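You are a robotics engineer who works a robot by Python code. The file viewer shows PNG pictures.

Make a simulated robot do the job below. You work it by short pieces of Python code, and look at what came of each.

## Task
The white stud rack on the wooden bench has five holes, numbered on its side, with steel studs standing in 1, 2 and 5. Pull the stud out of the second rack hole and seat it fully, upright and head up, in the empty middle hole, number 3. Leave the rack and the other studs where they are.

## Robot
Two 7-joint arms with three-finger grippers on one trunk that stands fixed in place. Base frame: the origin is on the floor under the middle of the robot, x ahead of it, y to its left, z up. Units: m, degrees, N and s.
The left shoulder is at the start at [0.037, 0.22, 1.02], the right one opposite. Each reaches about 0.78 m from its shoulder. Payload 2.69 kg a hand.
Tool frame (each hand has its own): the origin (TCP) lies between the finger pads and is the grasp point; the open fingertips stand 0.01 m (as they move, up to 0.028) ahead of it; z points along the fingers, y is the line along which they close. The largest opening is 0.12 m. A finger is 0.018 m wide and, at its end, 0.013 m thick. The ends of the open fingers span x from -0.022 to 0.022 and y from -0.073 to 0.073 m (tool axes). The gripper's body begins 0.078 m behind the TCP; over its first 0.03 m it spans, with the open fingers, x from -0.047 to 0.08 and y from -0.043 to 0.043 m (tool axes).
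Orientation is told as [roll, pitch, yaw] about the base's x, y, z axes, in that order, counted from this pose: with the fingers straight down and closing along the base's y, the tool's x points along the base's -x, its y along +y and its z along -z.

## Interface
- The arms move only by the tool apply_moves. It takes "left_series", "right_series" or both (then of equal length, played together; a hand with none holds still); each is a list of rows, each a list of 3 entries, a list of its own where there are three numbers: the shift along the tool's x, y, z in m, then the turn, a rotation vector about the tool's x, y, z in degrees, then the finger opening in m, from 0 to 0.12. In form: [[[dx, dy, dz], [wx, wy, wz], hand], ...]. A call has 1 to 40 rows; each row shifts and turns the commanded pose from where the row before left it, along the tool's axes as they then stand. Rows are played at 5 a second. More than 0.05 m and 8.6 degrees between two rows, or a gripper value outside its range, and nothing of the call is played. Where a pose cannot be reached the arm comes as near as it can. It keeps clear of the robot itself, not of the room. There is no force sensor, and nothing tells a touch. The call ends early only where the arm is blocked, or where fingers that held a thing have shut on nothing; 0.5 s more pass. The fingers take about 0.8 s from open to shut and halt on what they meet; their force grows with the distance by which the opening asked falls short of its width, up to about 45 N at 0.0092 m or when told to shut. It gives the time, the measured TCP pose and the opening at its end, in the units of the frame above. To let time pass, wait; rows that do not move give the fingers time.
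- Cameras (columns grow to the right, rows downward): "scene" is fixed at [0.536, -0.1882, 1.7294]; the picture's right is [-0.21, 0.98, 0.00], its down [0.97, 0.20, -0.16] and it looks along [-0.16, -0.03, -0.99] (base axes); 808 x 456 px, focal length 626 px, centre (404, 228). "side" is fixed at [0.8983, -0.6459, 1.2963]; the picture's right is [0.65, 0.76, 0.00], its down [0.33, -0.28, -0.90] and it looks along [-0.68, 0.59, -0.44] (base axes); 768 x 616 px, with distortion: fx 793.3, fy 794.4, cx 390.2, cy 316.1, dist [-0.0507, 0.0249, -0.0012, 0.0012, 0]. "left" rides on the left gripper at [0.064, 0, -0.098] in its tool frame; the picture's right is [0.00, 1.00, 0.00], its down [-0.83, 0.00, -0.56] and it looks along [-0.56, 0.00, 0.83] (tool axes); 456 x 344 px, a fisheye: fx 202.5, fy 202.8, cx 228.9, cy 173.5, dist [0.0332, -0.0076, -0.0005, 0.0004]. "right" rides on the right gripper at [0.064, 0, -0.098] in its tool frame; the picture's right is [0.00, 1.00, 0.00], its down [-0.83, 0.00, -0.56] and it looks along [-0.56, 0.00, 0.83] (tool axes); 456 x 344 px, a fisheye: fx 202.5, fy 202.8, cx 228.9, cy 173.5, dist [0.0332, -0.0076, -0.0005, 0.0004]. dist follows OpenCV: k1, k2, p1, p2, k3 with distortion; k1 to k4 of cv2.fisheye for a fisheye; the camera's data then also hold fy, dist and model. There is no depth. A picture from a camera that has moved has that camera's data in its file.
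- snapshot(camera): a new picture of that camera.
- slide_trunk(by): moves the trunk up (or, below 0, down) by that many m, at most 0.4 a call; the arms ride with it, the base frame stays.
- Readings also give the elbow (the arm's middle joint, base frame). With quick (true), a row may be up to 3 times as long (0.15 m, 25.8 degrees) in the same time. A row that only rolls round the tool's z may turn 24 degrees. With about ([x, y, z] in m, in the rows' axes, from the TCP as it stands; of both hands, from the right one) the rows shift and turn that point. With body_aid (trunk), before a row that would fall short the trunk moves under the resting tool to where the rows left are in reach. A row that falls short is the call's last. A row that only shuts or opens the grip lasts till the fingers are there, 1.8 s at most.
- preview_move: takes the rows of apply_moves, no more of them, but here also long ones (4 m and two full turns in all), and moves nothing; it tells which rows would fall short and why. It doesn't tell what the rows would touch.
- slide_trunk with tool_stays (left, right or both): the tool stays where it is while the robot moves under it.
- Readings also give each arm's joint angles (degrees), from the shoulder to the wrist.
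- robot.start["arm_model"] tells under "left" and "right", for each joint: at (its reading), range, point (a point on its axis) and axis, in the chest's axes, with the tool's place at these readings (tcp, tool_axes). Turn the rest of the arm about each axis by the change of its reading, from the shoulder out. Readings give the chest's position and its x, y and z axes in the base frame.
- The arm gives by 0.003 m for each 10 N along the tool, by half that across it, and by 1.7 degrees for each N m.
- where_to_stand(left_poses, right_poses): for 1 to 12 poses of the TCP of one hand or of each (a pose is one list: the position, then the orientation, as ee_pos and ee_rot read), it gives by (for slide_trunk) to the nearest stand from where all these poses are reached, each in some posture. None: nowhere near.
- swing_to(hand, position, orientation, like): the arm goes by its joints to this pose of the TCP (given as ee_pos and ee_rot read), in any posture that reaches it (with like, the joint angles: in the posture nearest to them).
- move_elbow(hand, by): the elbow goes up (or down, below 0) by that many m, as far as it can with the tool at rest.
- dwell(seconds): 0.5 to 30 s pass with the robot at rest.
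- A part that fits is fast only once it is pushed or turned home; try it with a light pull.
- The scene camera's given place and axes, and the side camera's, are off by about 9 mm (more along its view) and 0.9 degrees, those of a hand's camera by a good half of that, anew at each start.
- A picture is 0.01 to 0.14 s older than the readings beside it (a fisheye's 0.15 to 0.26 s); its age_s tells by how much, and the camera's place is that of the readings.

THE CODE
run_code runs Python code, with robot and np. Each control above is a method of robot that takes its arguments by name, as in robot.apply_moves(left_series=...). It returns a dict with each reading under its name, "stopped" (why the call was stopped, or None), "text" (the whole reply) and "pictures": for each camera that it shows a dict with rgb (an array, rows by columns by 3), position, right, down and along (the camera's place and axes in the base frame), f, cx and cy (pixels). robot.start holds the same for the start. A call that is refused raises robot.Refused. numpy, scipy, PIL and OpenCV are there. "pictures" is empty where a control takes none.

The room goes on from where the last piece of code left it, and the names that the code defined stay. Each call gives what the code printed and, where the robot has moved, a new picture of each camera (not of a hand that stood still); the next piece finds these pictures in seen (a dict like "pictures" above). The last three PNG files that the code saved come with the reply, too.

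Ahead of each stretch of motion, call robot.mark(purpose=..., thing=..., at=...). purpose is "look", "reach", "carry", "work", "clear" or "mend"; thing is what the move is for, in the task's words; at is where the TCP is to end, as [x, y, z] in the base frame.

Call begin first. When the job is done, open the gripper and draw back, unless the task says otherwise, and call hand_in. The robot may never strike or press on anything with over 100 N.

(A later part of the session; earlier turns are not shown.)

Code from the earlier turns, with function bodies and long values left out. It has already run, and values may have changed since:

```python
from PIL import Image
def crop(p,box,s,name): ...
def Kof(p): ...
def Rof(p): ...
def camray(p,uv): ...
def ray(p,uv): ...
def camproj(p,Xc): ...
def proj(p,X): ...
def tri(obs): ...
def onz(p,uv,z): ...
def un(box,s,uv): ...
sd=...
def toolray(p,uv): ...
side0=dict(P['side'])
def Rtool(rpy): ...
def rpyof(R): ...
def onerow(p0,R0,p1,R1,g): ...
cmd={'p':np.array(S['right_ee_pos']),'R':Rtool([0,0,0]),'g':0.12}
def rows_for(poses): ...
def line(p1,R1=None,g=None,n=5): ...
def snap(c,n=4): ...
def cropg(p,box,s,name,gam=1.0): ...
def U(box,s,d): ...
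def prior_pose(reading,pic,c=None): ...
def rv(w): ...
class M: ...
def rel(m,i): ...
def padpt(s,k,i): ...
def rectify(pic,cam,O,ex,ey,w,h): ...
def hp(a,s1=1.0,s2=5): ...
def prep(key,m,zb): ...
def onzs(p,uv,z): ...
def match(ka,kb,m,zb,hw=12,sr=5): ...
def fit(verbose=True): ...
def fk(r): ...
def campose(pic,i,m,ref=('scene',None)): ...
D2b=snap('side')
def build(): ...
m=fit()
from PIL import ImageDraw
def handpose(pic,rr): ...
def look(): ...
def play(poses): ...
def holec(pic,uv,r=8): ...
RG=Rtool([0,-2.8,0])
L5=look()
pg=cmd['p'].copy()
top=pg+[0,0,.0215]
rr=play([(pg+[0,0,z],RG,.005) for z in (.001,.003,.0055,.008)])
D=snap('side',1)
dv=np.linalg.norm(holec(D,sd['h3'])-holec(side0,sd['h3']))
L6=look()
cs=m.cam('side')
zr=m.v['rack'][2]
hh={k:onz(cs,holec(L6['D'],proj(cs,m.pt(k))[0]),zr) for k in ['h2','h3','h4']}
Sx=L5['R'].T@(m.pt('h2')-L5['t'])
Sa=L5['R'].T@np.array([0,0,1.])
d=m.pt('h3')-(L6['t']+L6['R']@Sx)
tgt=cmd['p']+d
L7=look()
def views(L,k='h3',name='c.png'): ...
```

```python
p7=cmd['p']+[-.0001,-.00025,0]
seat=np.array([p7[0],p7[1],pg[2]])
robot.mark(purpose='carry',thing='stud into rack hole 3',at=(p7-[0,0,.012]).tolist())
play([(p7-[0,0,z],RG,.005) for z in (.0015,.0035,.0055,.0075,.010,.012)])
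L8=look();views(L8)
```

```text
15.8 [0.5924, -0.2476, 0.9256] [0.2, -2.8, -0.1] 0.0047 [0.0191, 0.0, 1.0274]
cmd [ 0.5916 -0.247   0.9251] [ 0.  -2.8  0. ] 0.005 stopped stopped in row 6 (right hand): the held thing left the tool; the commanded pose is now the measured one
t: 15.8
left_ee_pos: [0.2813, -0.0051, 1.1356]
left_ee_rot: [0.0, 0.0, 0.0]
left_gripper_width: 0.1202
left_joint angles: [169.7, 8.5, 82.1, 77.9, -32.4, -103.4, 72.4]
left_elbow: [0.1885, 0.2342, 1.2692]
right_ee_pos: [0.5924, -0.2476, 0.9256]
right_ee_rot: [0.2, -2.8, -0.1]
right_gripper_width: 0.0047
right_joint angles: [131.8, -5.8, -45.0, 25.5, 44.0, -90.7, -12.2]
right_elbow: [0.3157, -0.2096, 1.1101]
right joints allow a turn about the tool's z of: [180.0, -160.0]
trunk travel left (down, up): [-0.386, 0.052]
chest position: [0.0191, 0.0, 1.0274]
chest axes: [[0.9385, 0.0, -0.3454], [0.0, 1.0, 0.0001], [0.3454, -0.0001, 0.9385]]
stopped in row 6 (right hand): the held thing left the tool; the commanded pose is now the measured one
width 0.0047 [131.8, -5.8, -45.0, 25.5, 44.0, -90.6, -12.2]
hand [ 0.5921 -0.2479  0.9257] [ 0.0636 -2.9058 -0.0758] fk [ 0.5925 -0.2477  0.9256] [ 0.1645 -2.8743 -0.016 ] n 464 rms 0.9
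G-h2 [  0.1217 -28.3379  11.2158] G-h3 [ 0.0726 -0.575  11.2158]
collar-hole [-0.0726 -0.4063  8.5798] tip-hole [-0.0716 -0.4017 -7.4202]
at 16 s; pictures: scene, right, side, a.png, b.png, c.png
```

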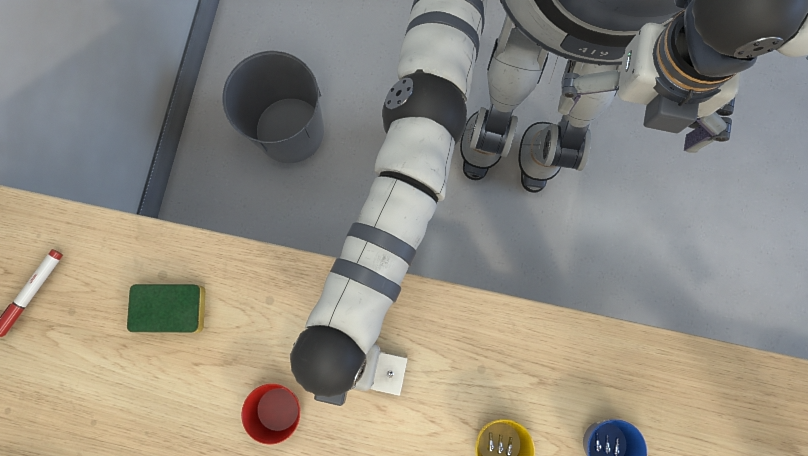

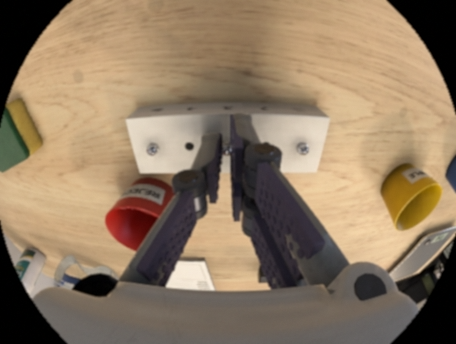

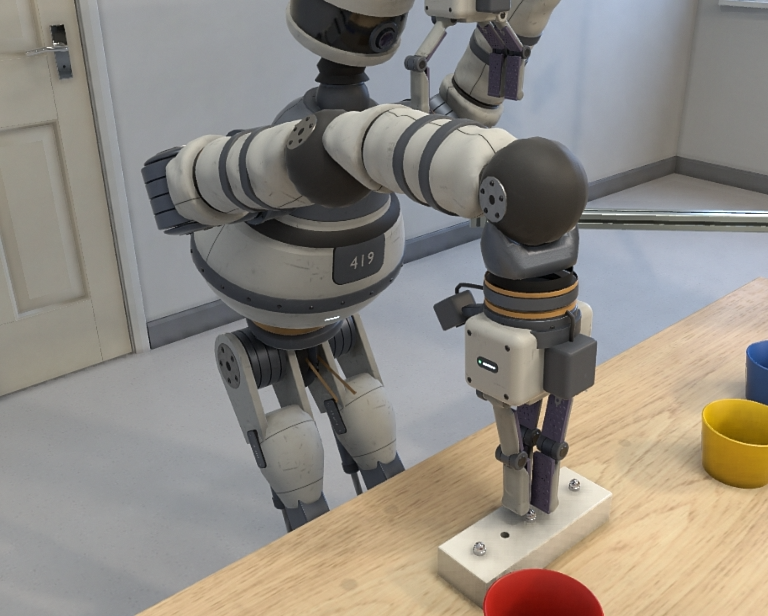

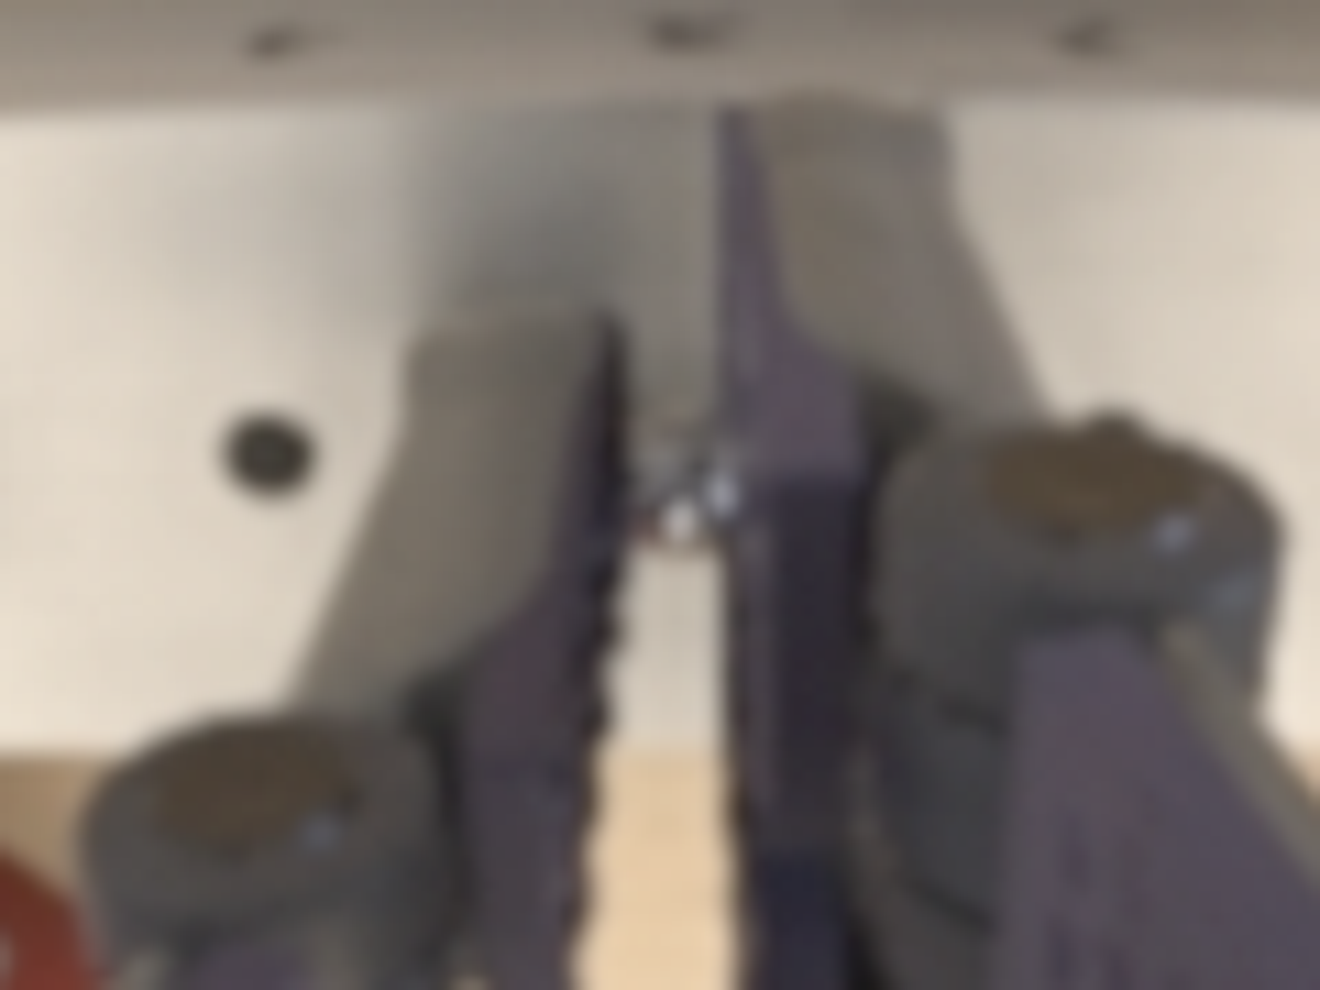

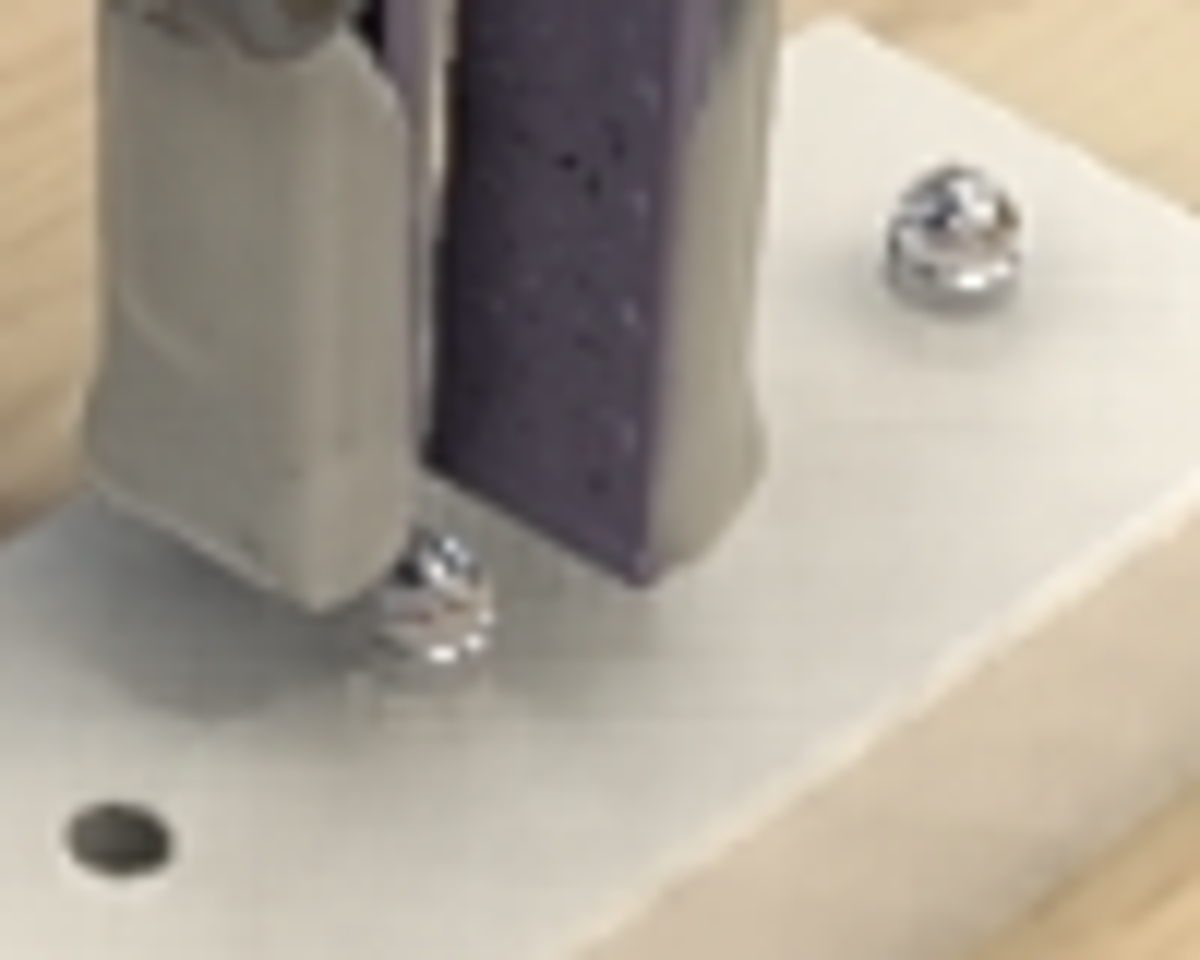

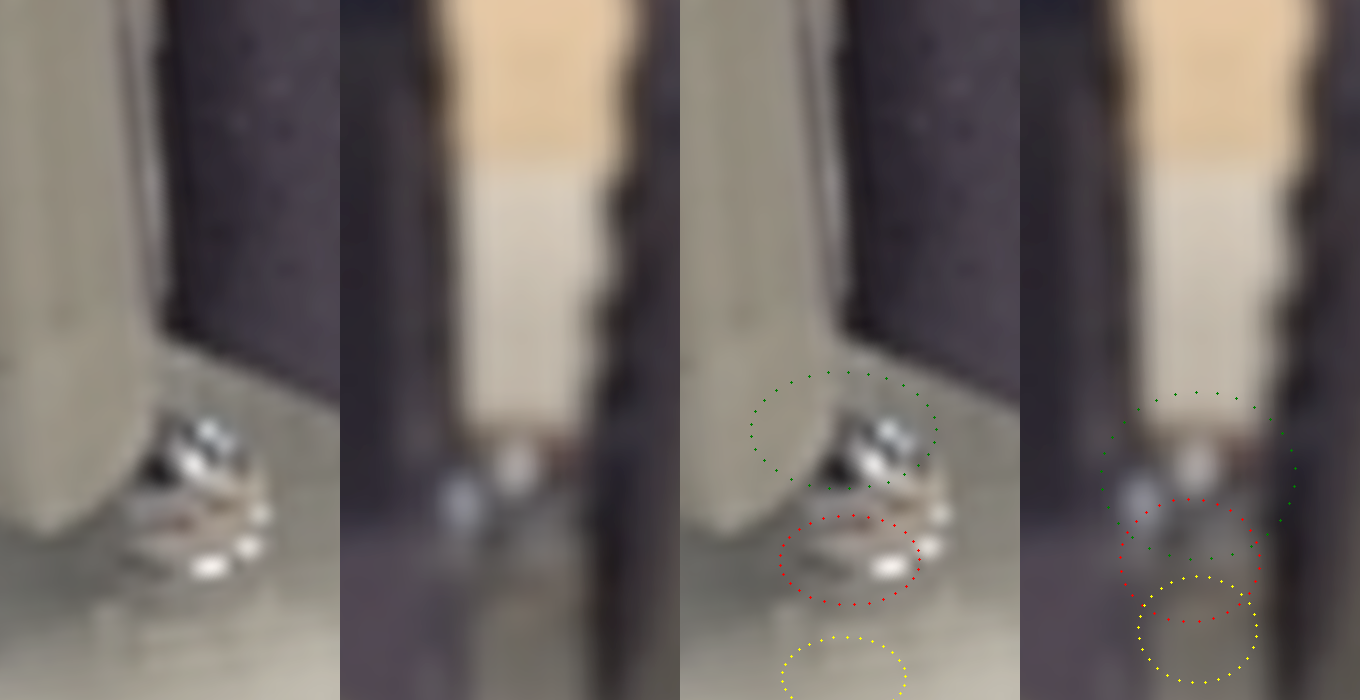

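```python
def tiles(lst,name):
    out=[]
    for pic,c,k in lst:
        X=m.pt(k);d=X-c['position'];d/=np.linalg.norm(d);e1=np.cross(d,[0,0,1]);e1/=np.linalg.norm(e1);e2=np.cross(d,e1);s=.00005
        a=Image.fromarray(rectify(pic,c,X-e1*s*170-e2*s*250,e1*s,e2*s,340,380));dr=ImageDraw.Draw(a)
        for rr,z,col in [(4.6,0,'red'),(4.6,3.5,'green'),(2.5,8,'blue')]:
            for t in np.linspace(0,2*np.pi,30):
                q=np.array([rr*np.cos(t),rr*np.sin(t),z])/1000;u,v=170+q@e1/s,250+q@e2/s;dr.ellipse([u-1,v-1,u+1,v+1],fill=col)
        out.append(np.array(a))
    Image.fromarray(np.hstack(out)).save(name)
tiles([(L8['D'],cs,'h5'),(L8['D'],cs,'h3'),(L8['D'],cs,'h1'),(D2b,cs,'h2')],'a.png')
print(holec(L8['D'],sd['h4']))
```

```text
[504.5833 534.5167]
at 16 s; pictures: a.png
```

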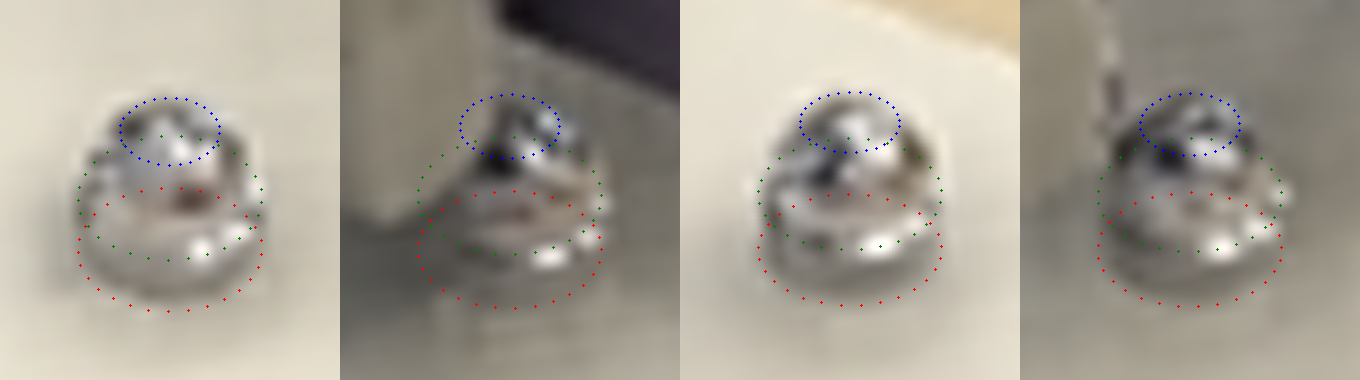

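```python
p8=cmd['p'].copy()
robot.mark(purpose='work',thing='stud in rack hole 3',at=(p8+[.0012,.0005,-.004]).tolist())
play([(p8+[.0008,.0003,-.0005],RG,0),(p8+[.0012,.0005,-.0012],RG,0),(p8+[.0012,.0005,-.002],RG,0),(p8+[.0012,.0005,-.003],RG,0),(p8+[.0012,.0005,-.004],RG,0)])
L9=look()
tiles([(L9['D'],cs,'h5'),(L9['D'],cs,'h3'),(L8['D'],cs,'h3'),(L9['D'],cs,'h1')],'c.png')
```

```text
17.7 [0.5934, -0.2461, 0.9233] [0.0, -2.9, -0.1] 0.0 [0.0188, 0.0002, 1.0275]
cmd [ 0.5928 -0.2465  0.9211] [ 0.  -2.8  0. ] 0 stopped None
width 0.0 [130.9, -5.3, -45.0, 23.9, 44.0, -90.8, -11.6]
hand [ 0.5938 -0.2476  0.9225] [ 0.043  -2.9639 -0.0691] fk [ 0.5942 -0.2473  0.9225] [ 0.1045 -2.916   0.0196] n 459 rms 0.86
G-h2 [  1.916  -28.0521   7.9926] G-h3 [ 1.8669 -0.2892  7.9926]
at 18 s; pictures: scene, right, side, a.png, b.png, c.png
```

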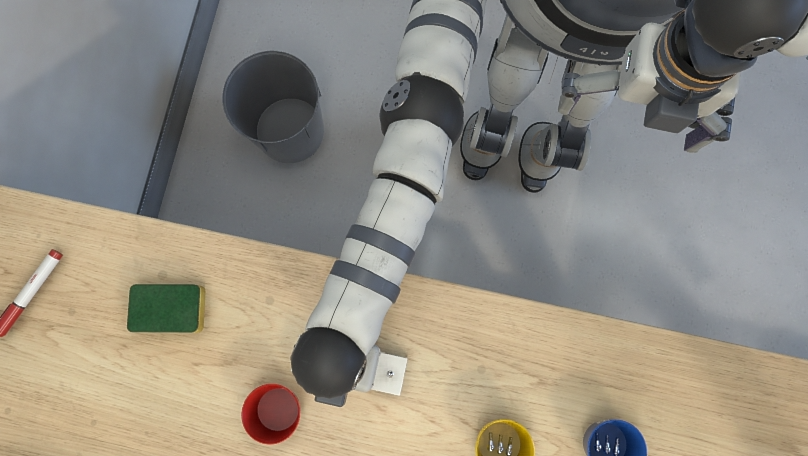

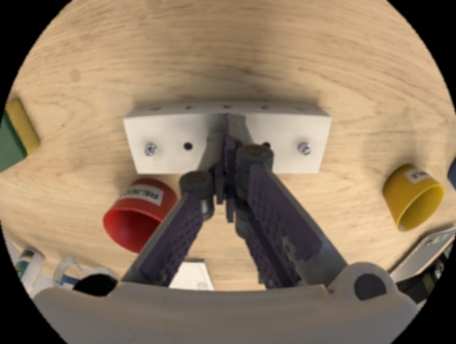

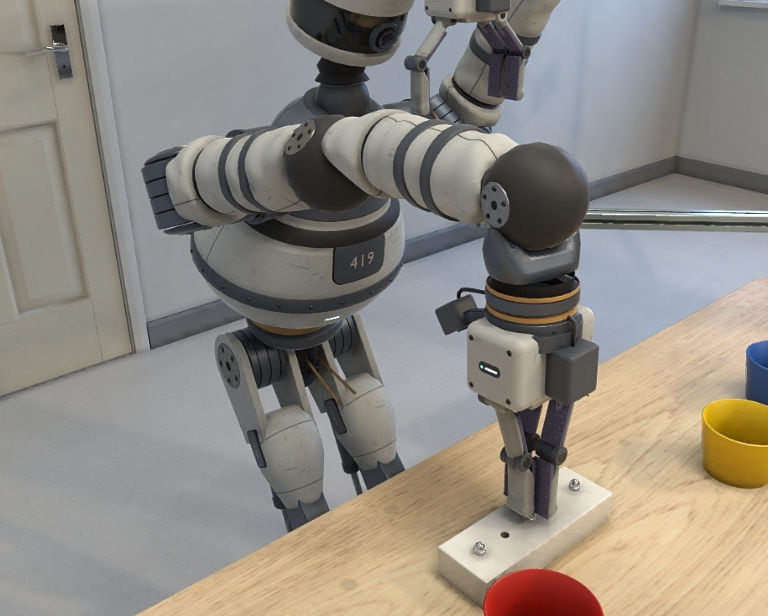

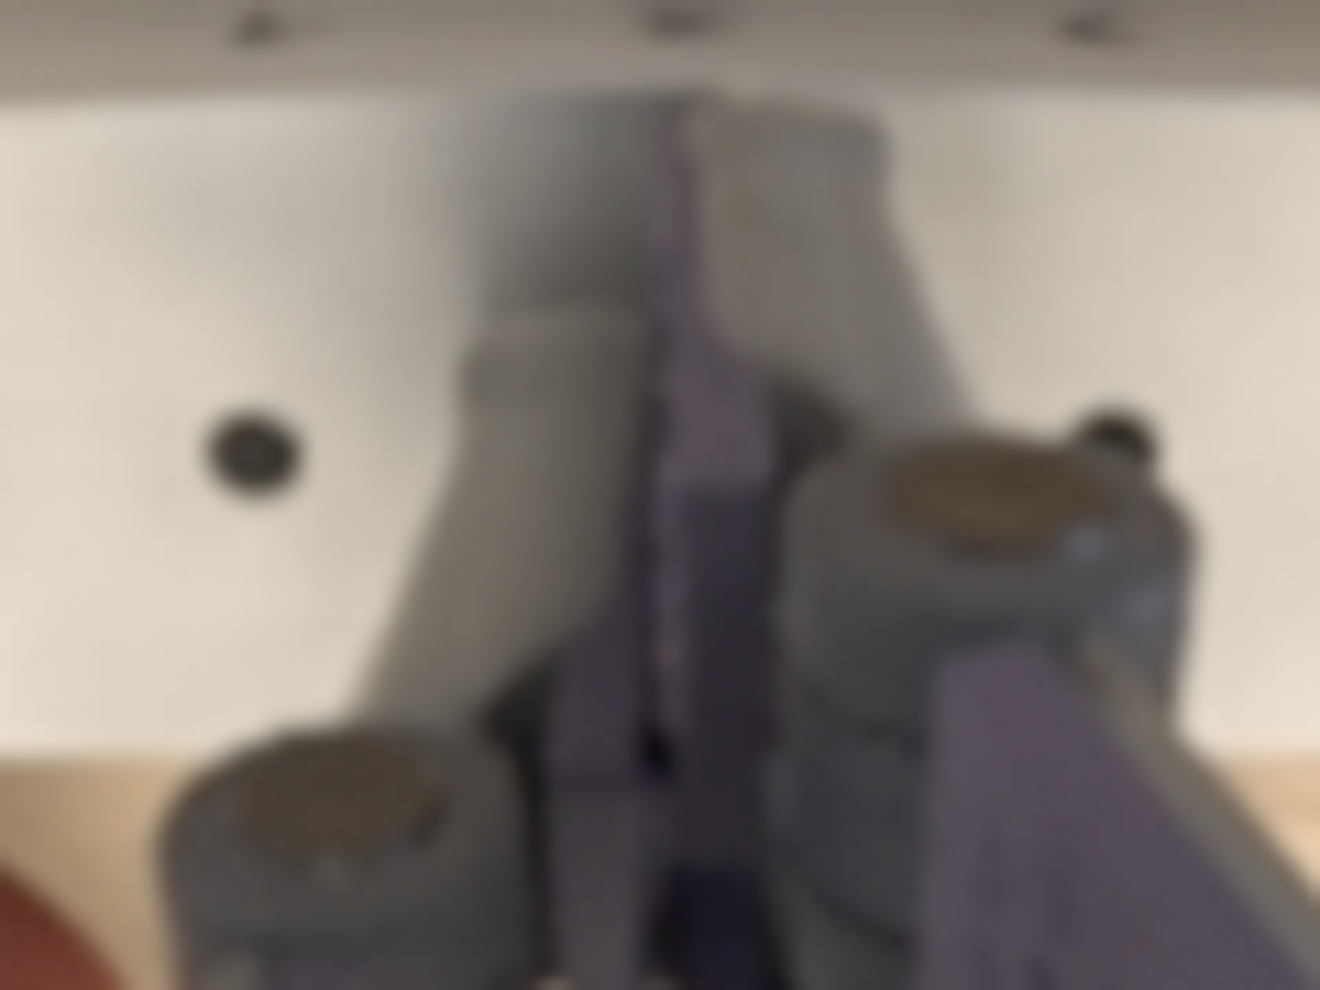

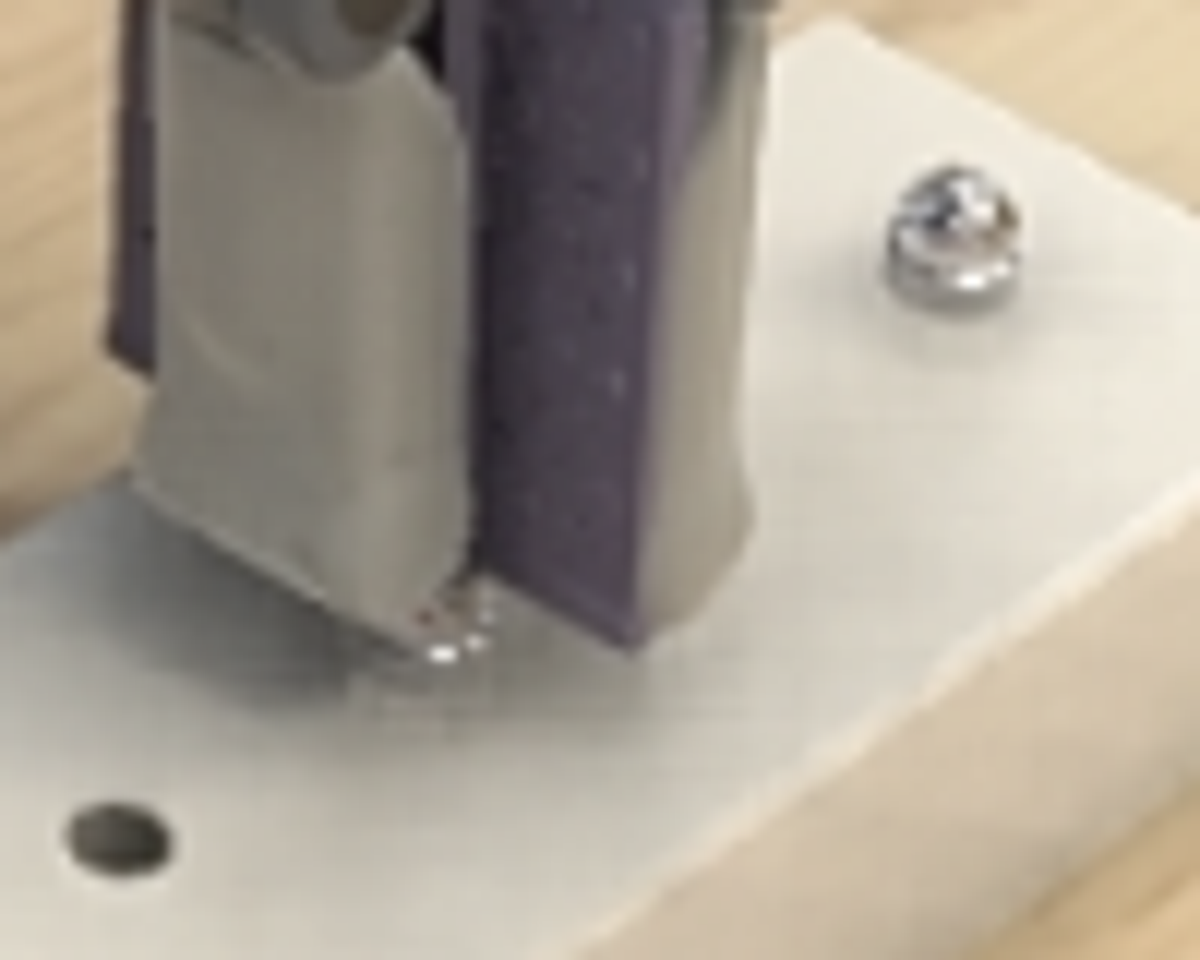

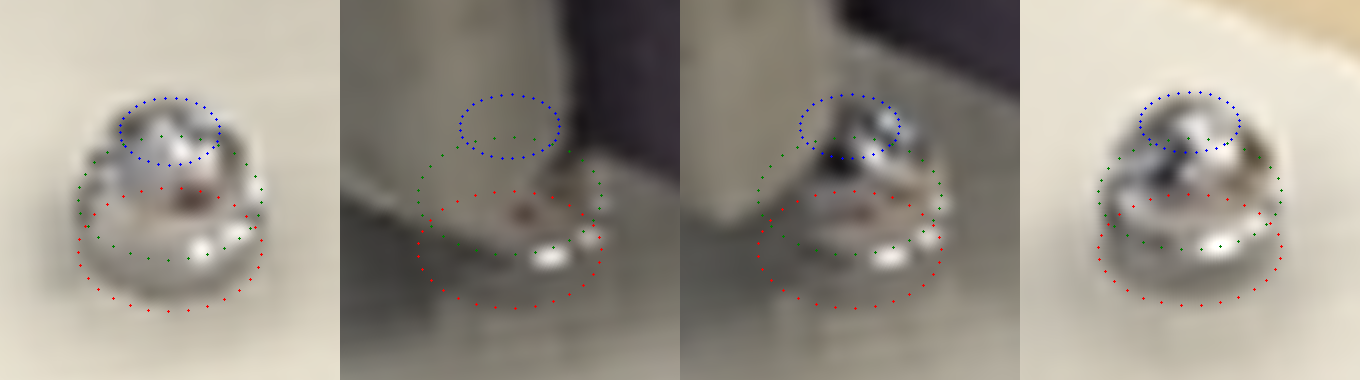

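```python
p9=cmd['p'].copy();end=np.array([0.47,-0.25,1.03])
offs=[[0,0,.004],[-.003,0,.012],[-.012,0,.024],[-.028,-.0005,.040],[-.050,-.001,.058],[-.074,-.002,.076],[-.096,-.003,.091],[-.112,-.003,.102]]
gs=[0,0,.02,.04,.06,.08,.10,.12]
ps=[(p9+o,RG,g) for o,g in zip(offs,gs)]+[(end+[.002,0,-.002],RG,.12),(end,RG,.12)]
t=robot.preview_move(right_series=rows_for(ps))['text'];print(t)
if t.startswith('every'):
    robot.mark(purpose='clear',thing='stud in rack hole 3',at=end.tolist())
    play(ps)
DF=snap('side');CF=snap('scene')
tiles([(DF,cs,'h5'),(DF,cs,'h3'),(DF,cs,'h1'),(side0,cs,'h2')],'a.png')
crop(DF,(425,450,625,616),6,'b.png');crop(CF,(280,320,420,410),8,'c.png')
print(holec(DF,sd['h4']),holec(side0,sd['h4']))
```

```text
every row is in reach
20.6 [0.4714, -0.2504, 1.0297] [0.5, -2.8, -0.1] 0.1194 [0.019, 0.0001, 1.0272]
cmd [ 0.47 -0.25  1.03] [ 0.  -2.8  0. ] 0.12 stopped None
[504.4964 534.5596] [504.547  534.5848]
at 21 s; pictures: scene, right, side, a.png, b.png, c.png
```

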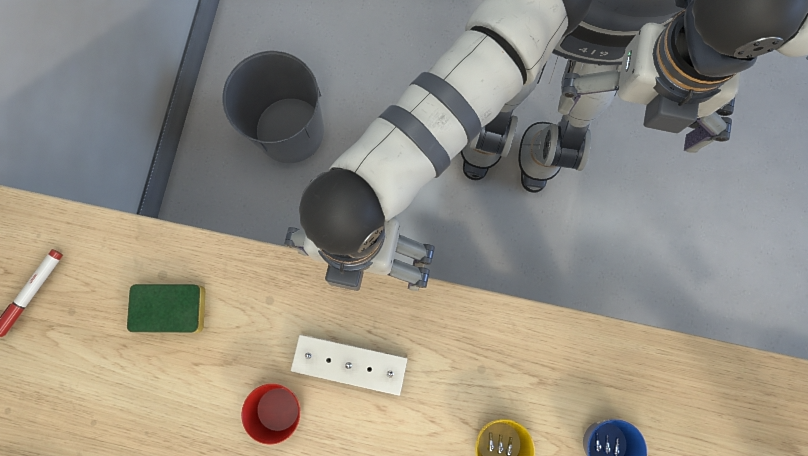

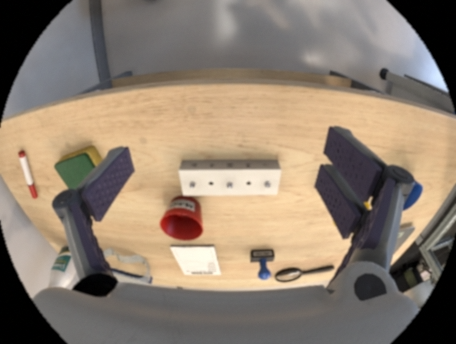

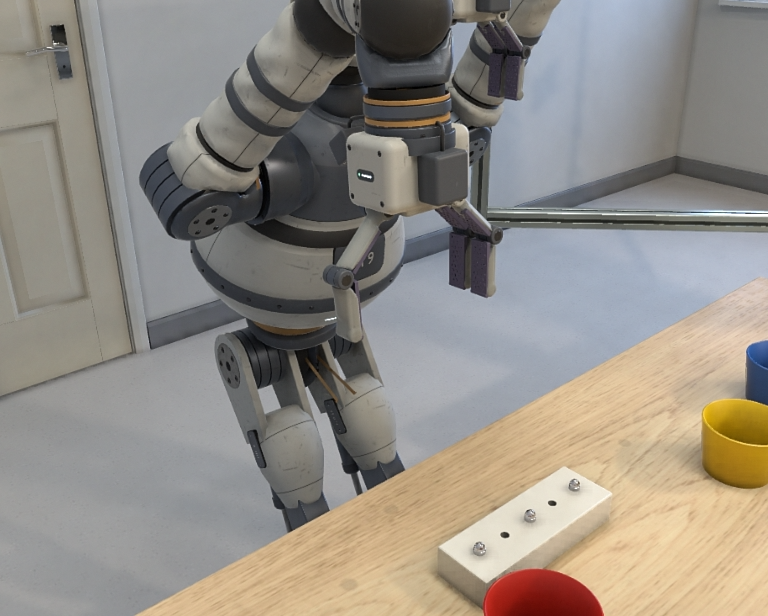

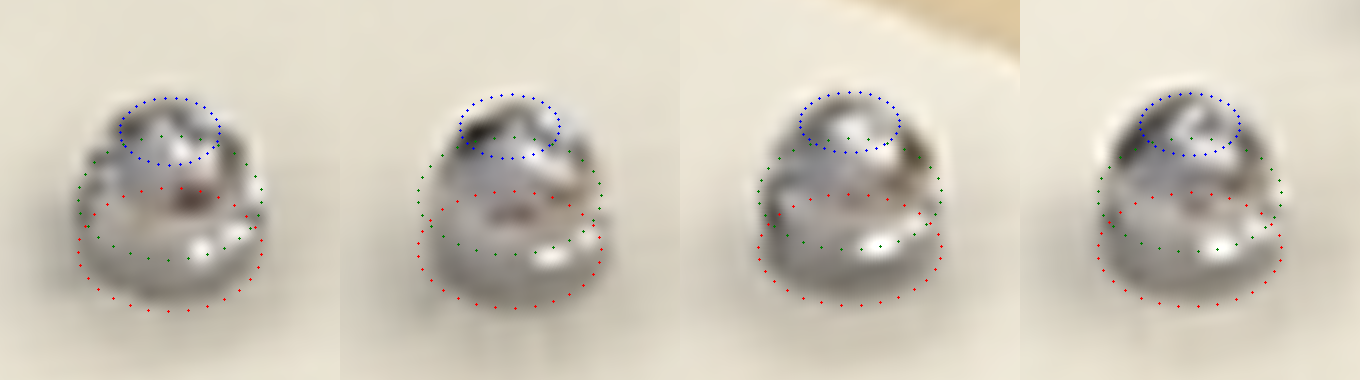

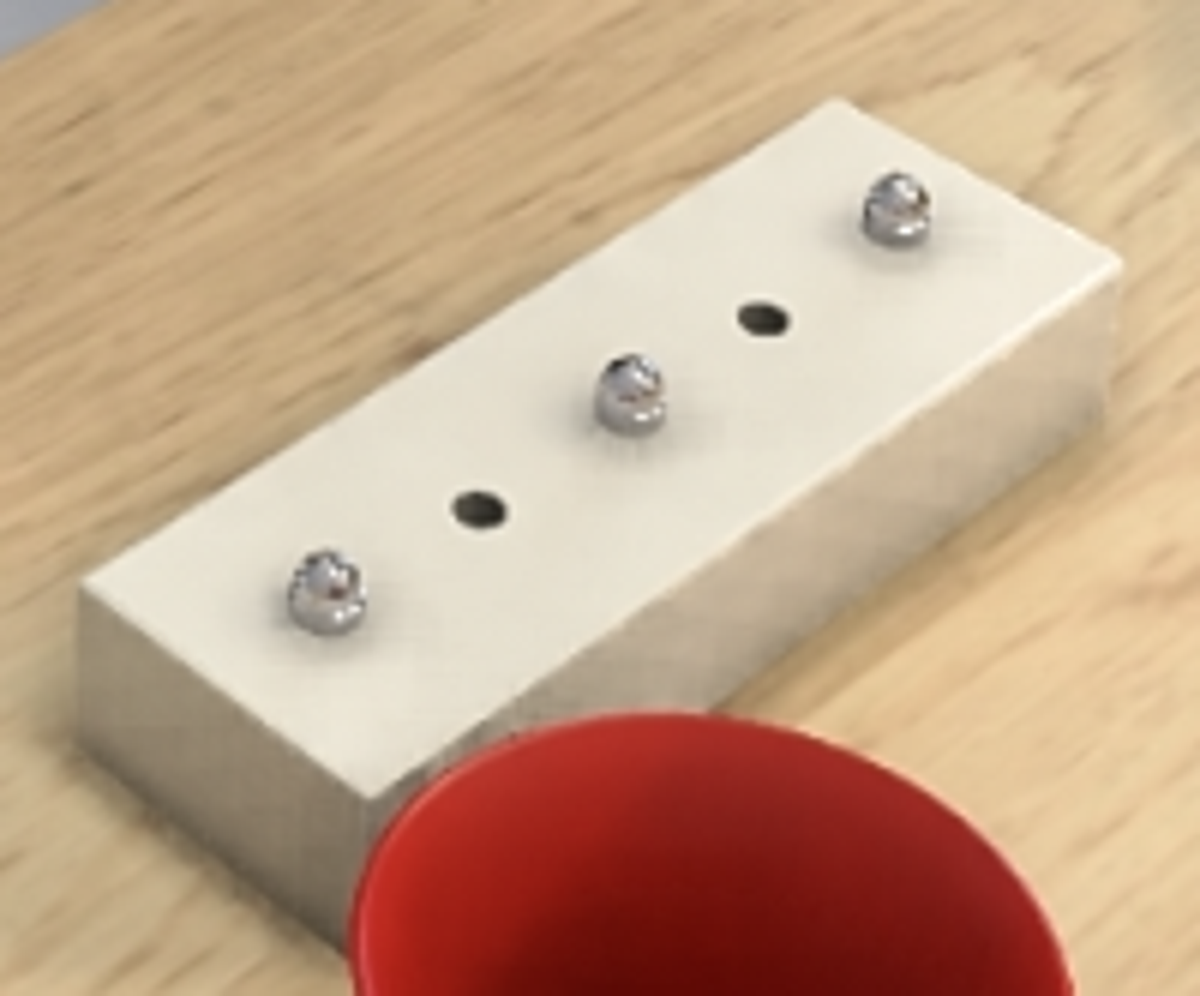

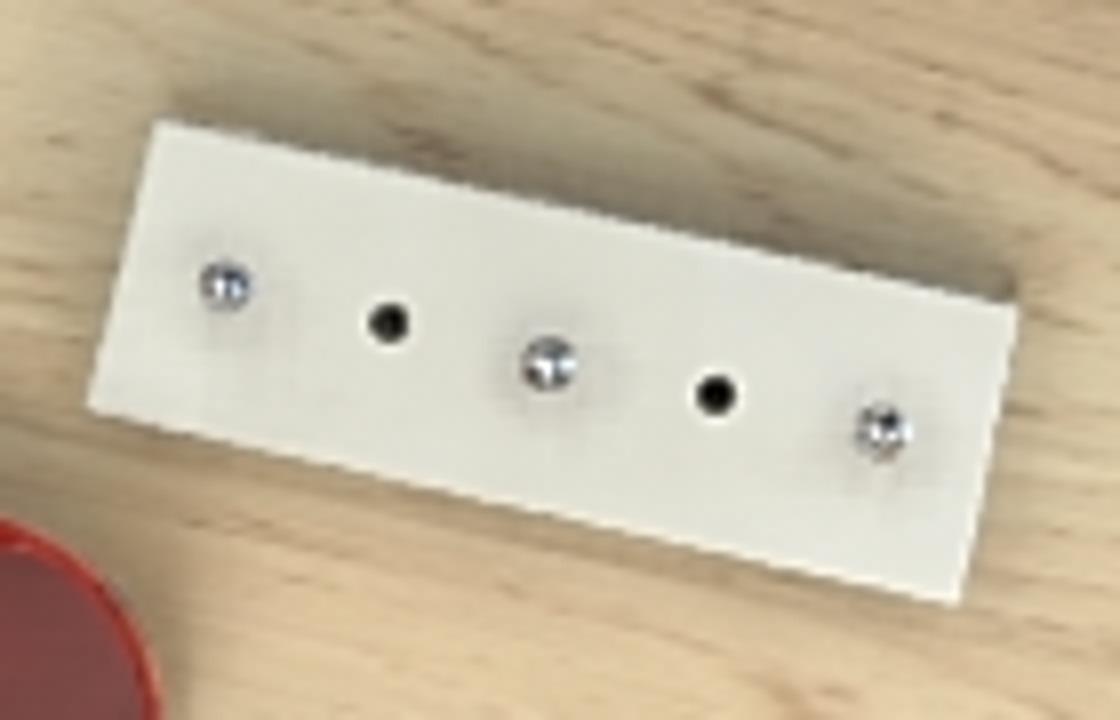

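Request:
hand_in()

```text
Handed in.
```

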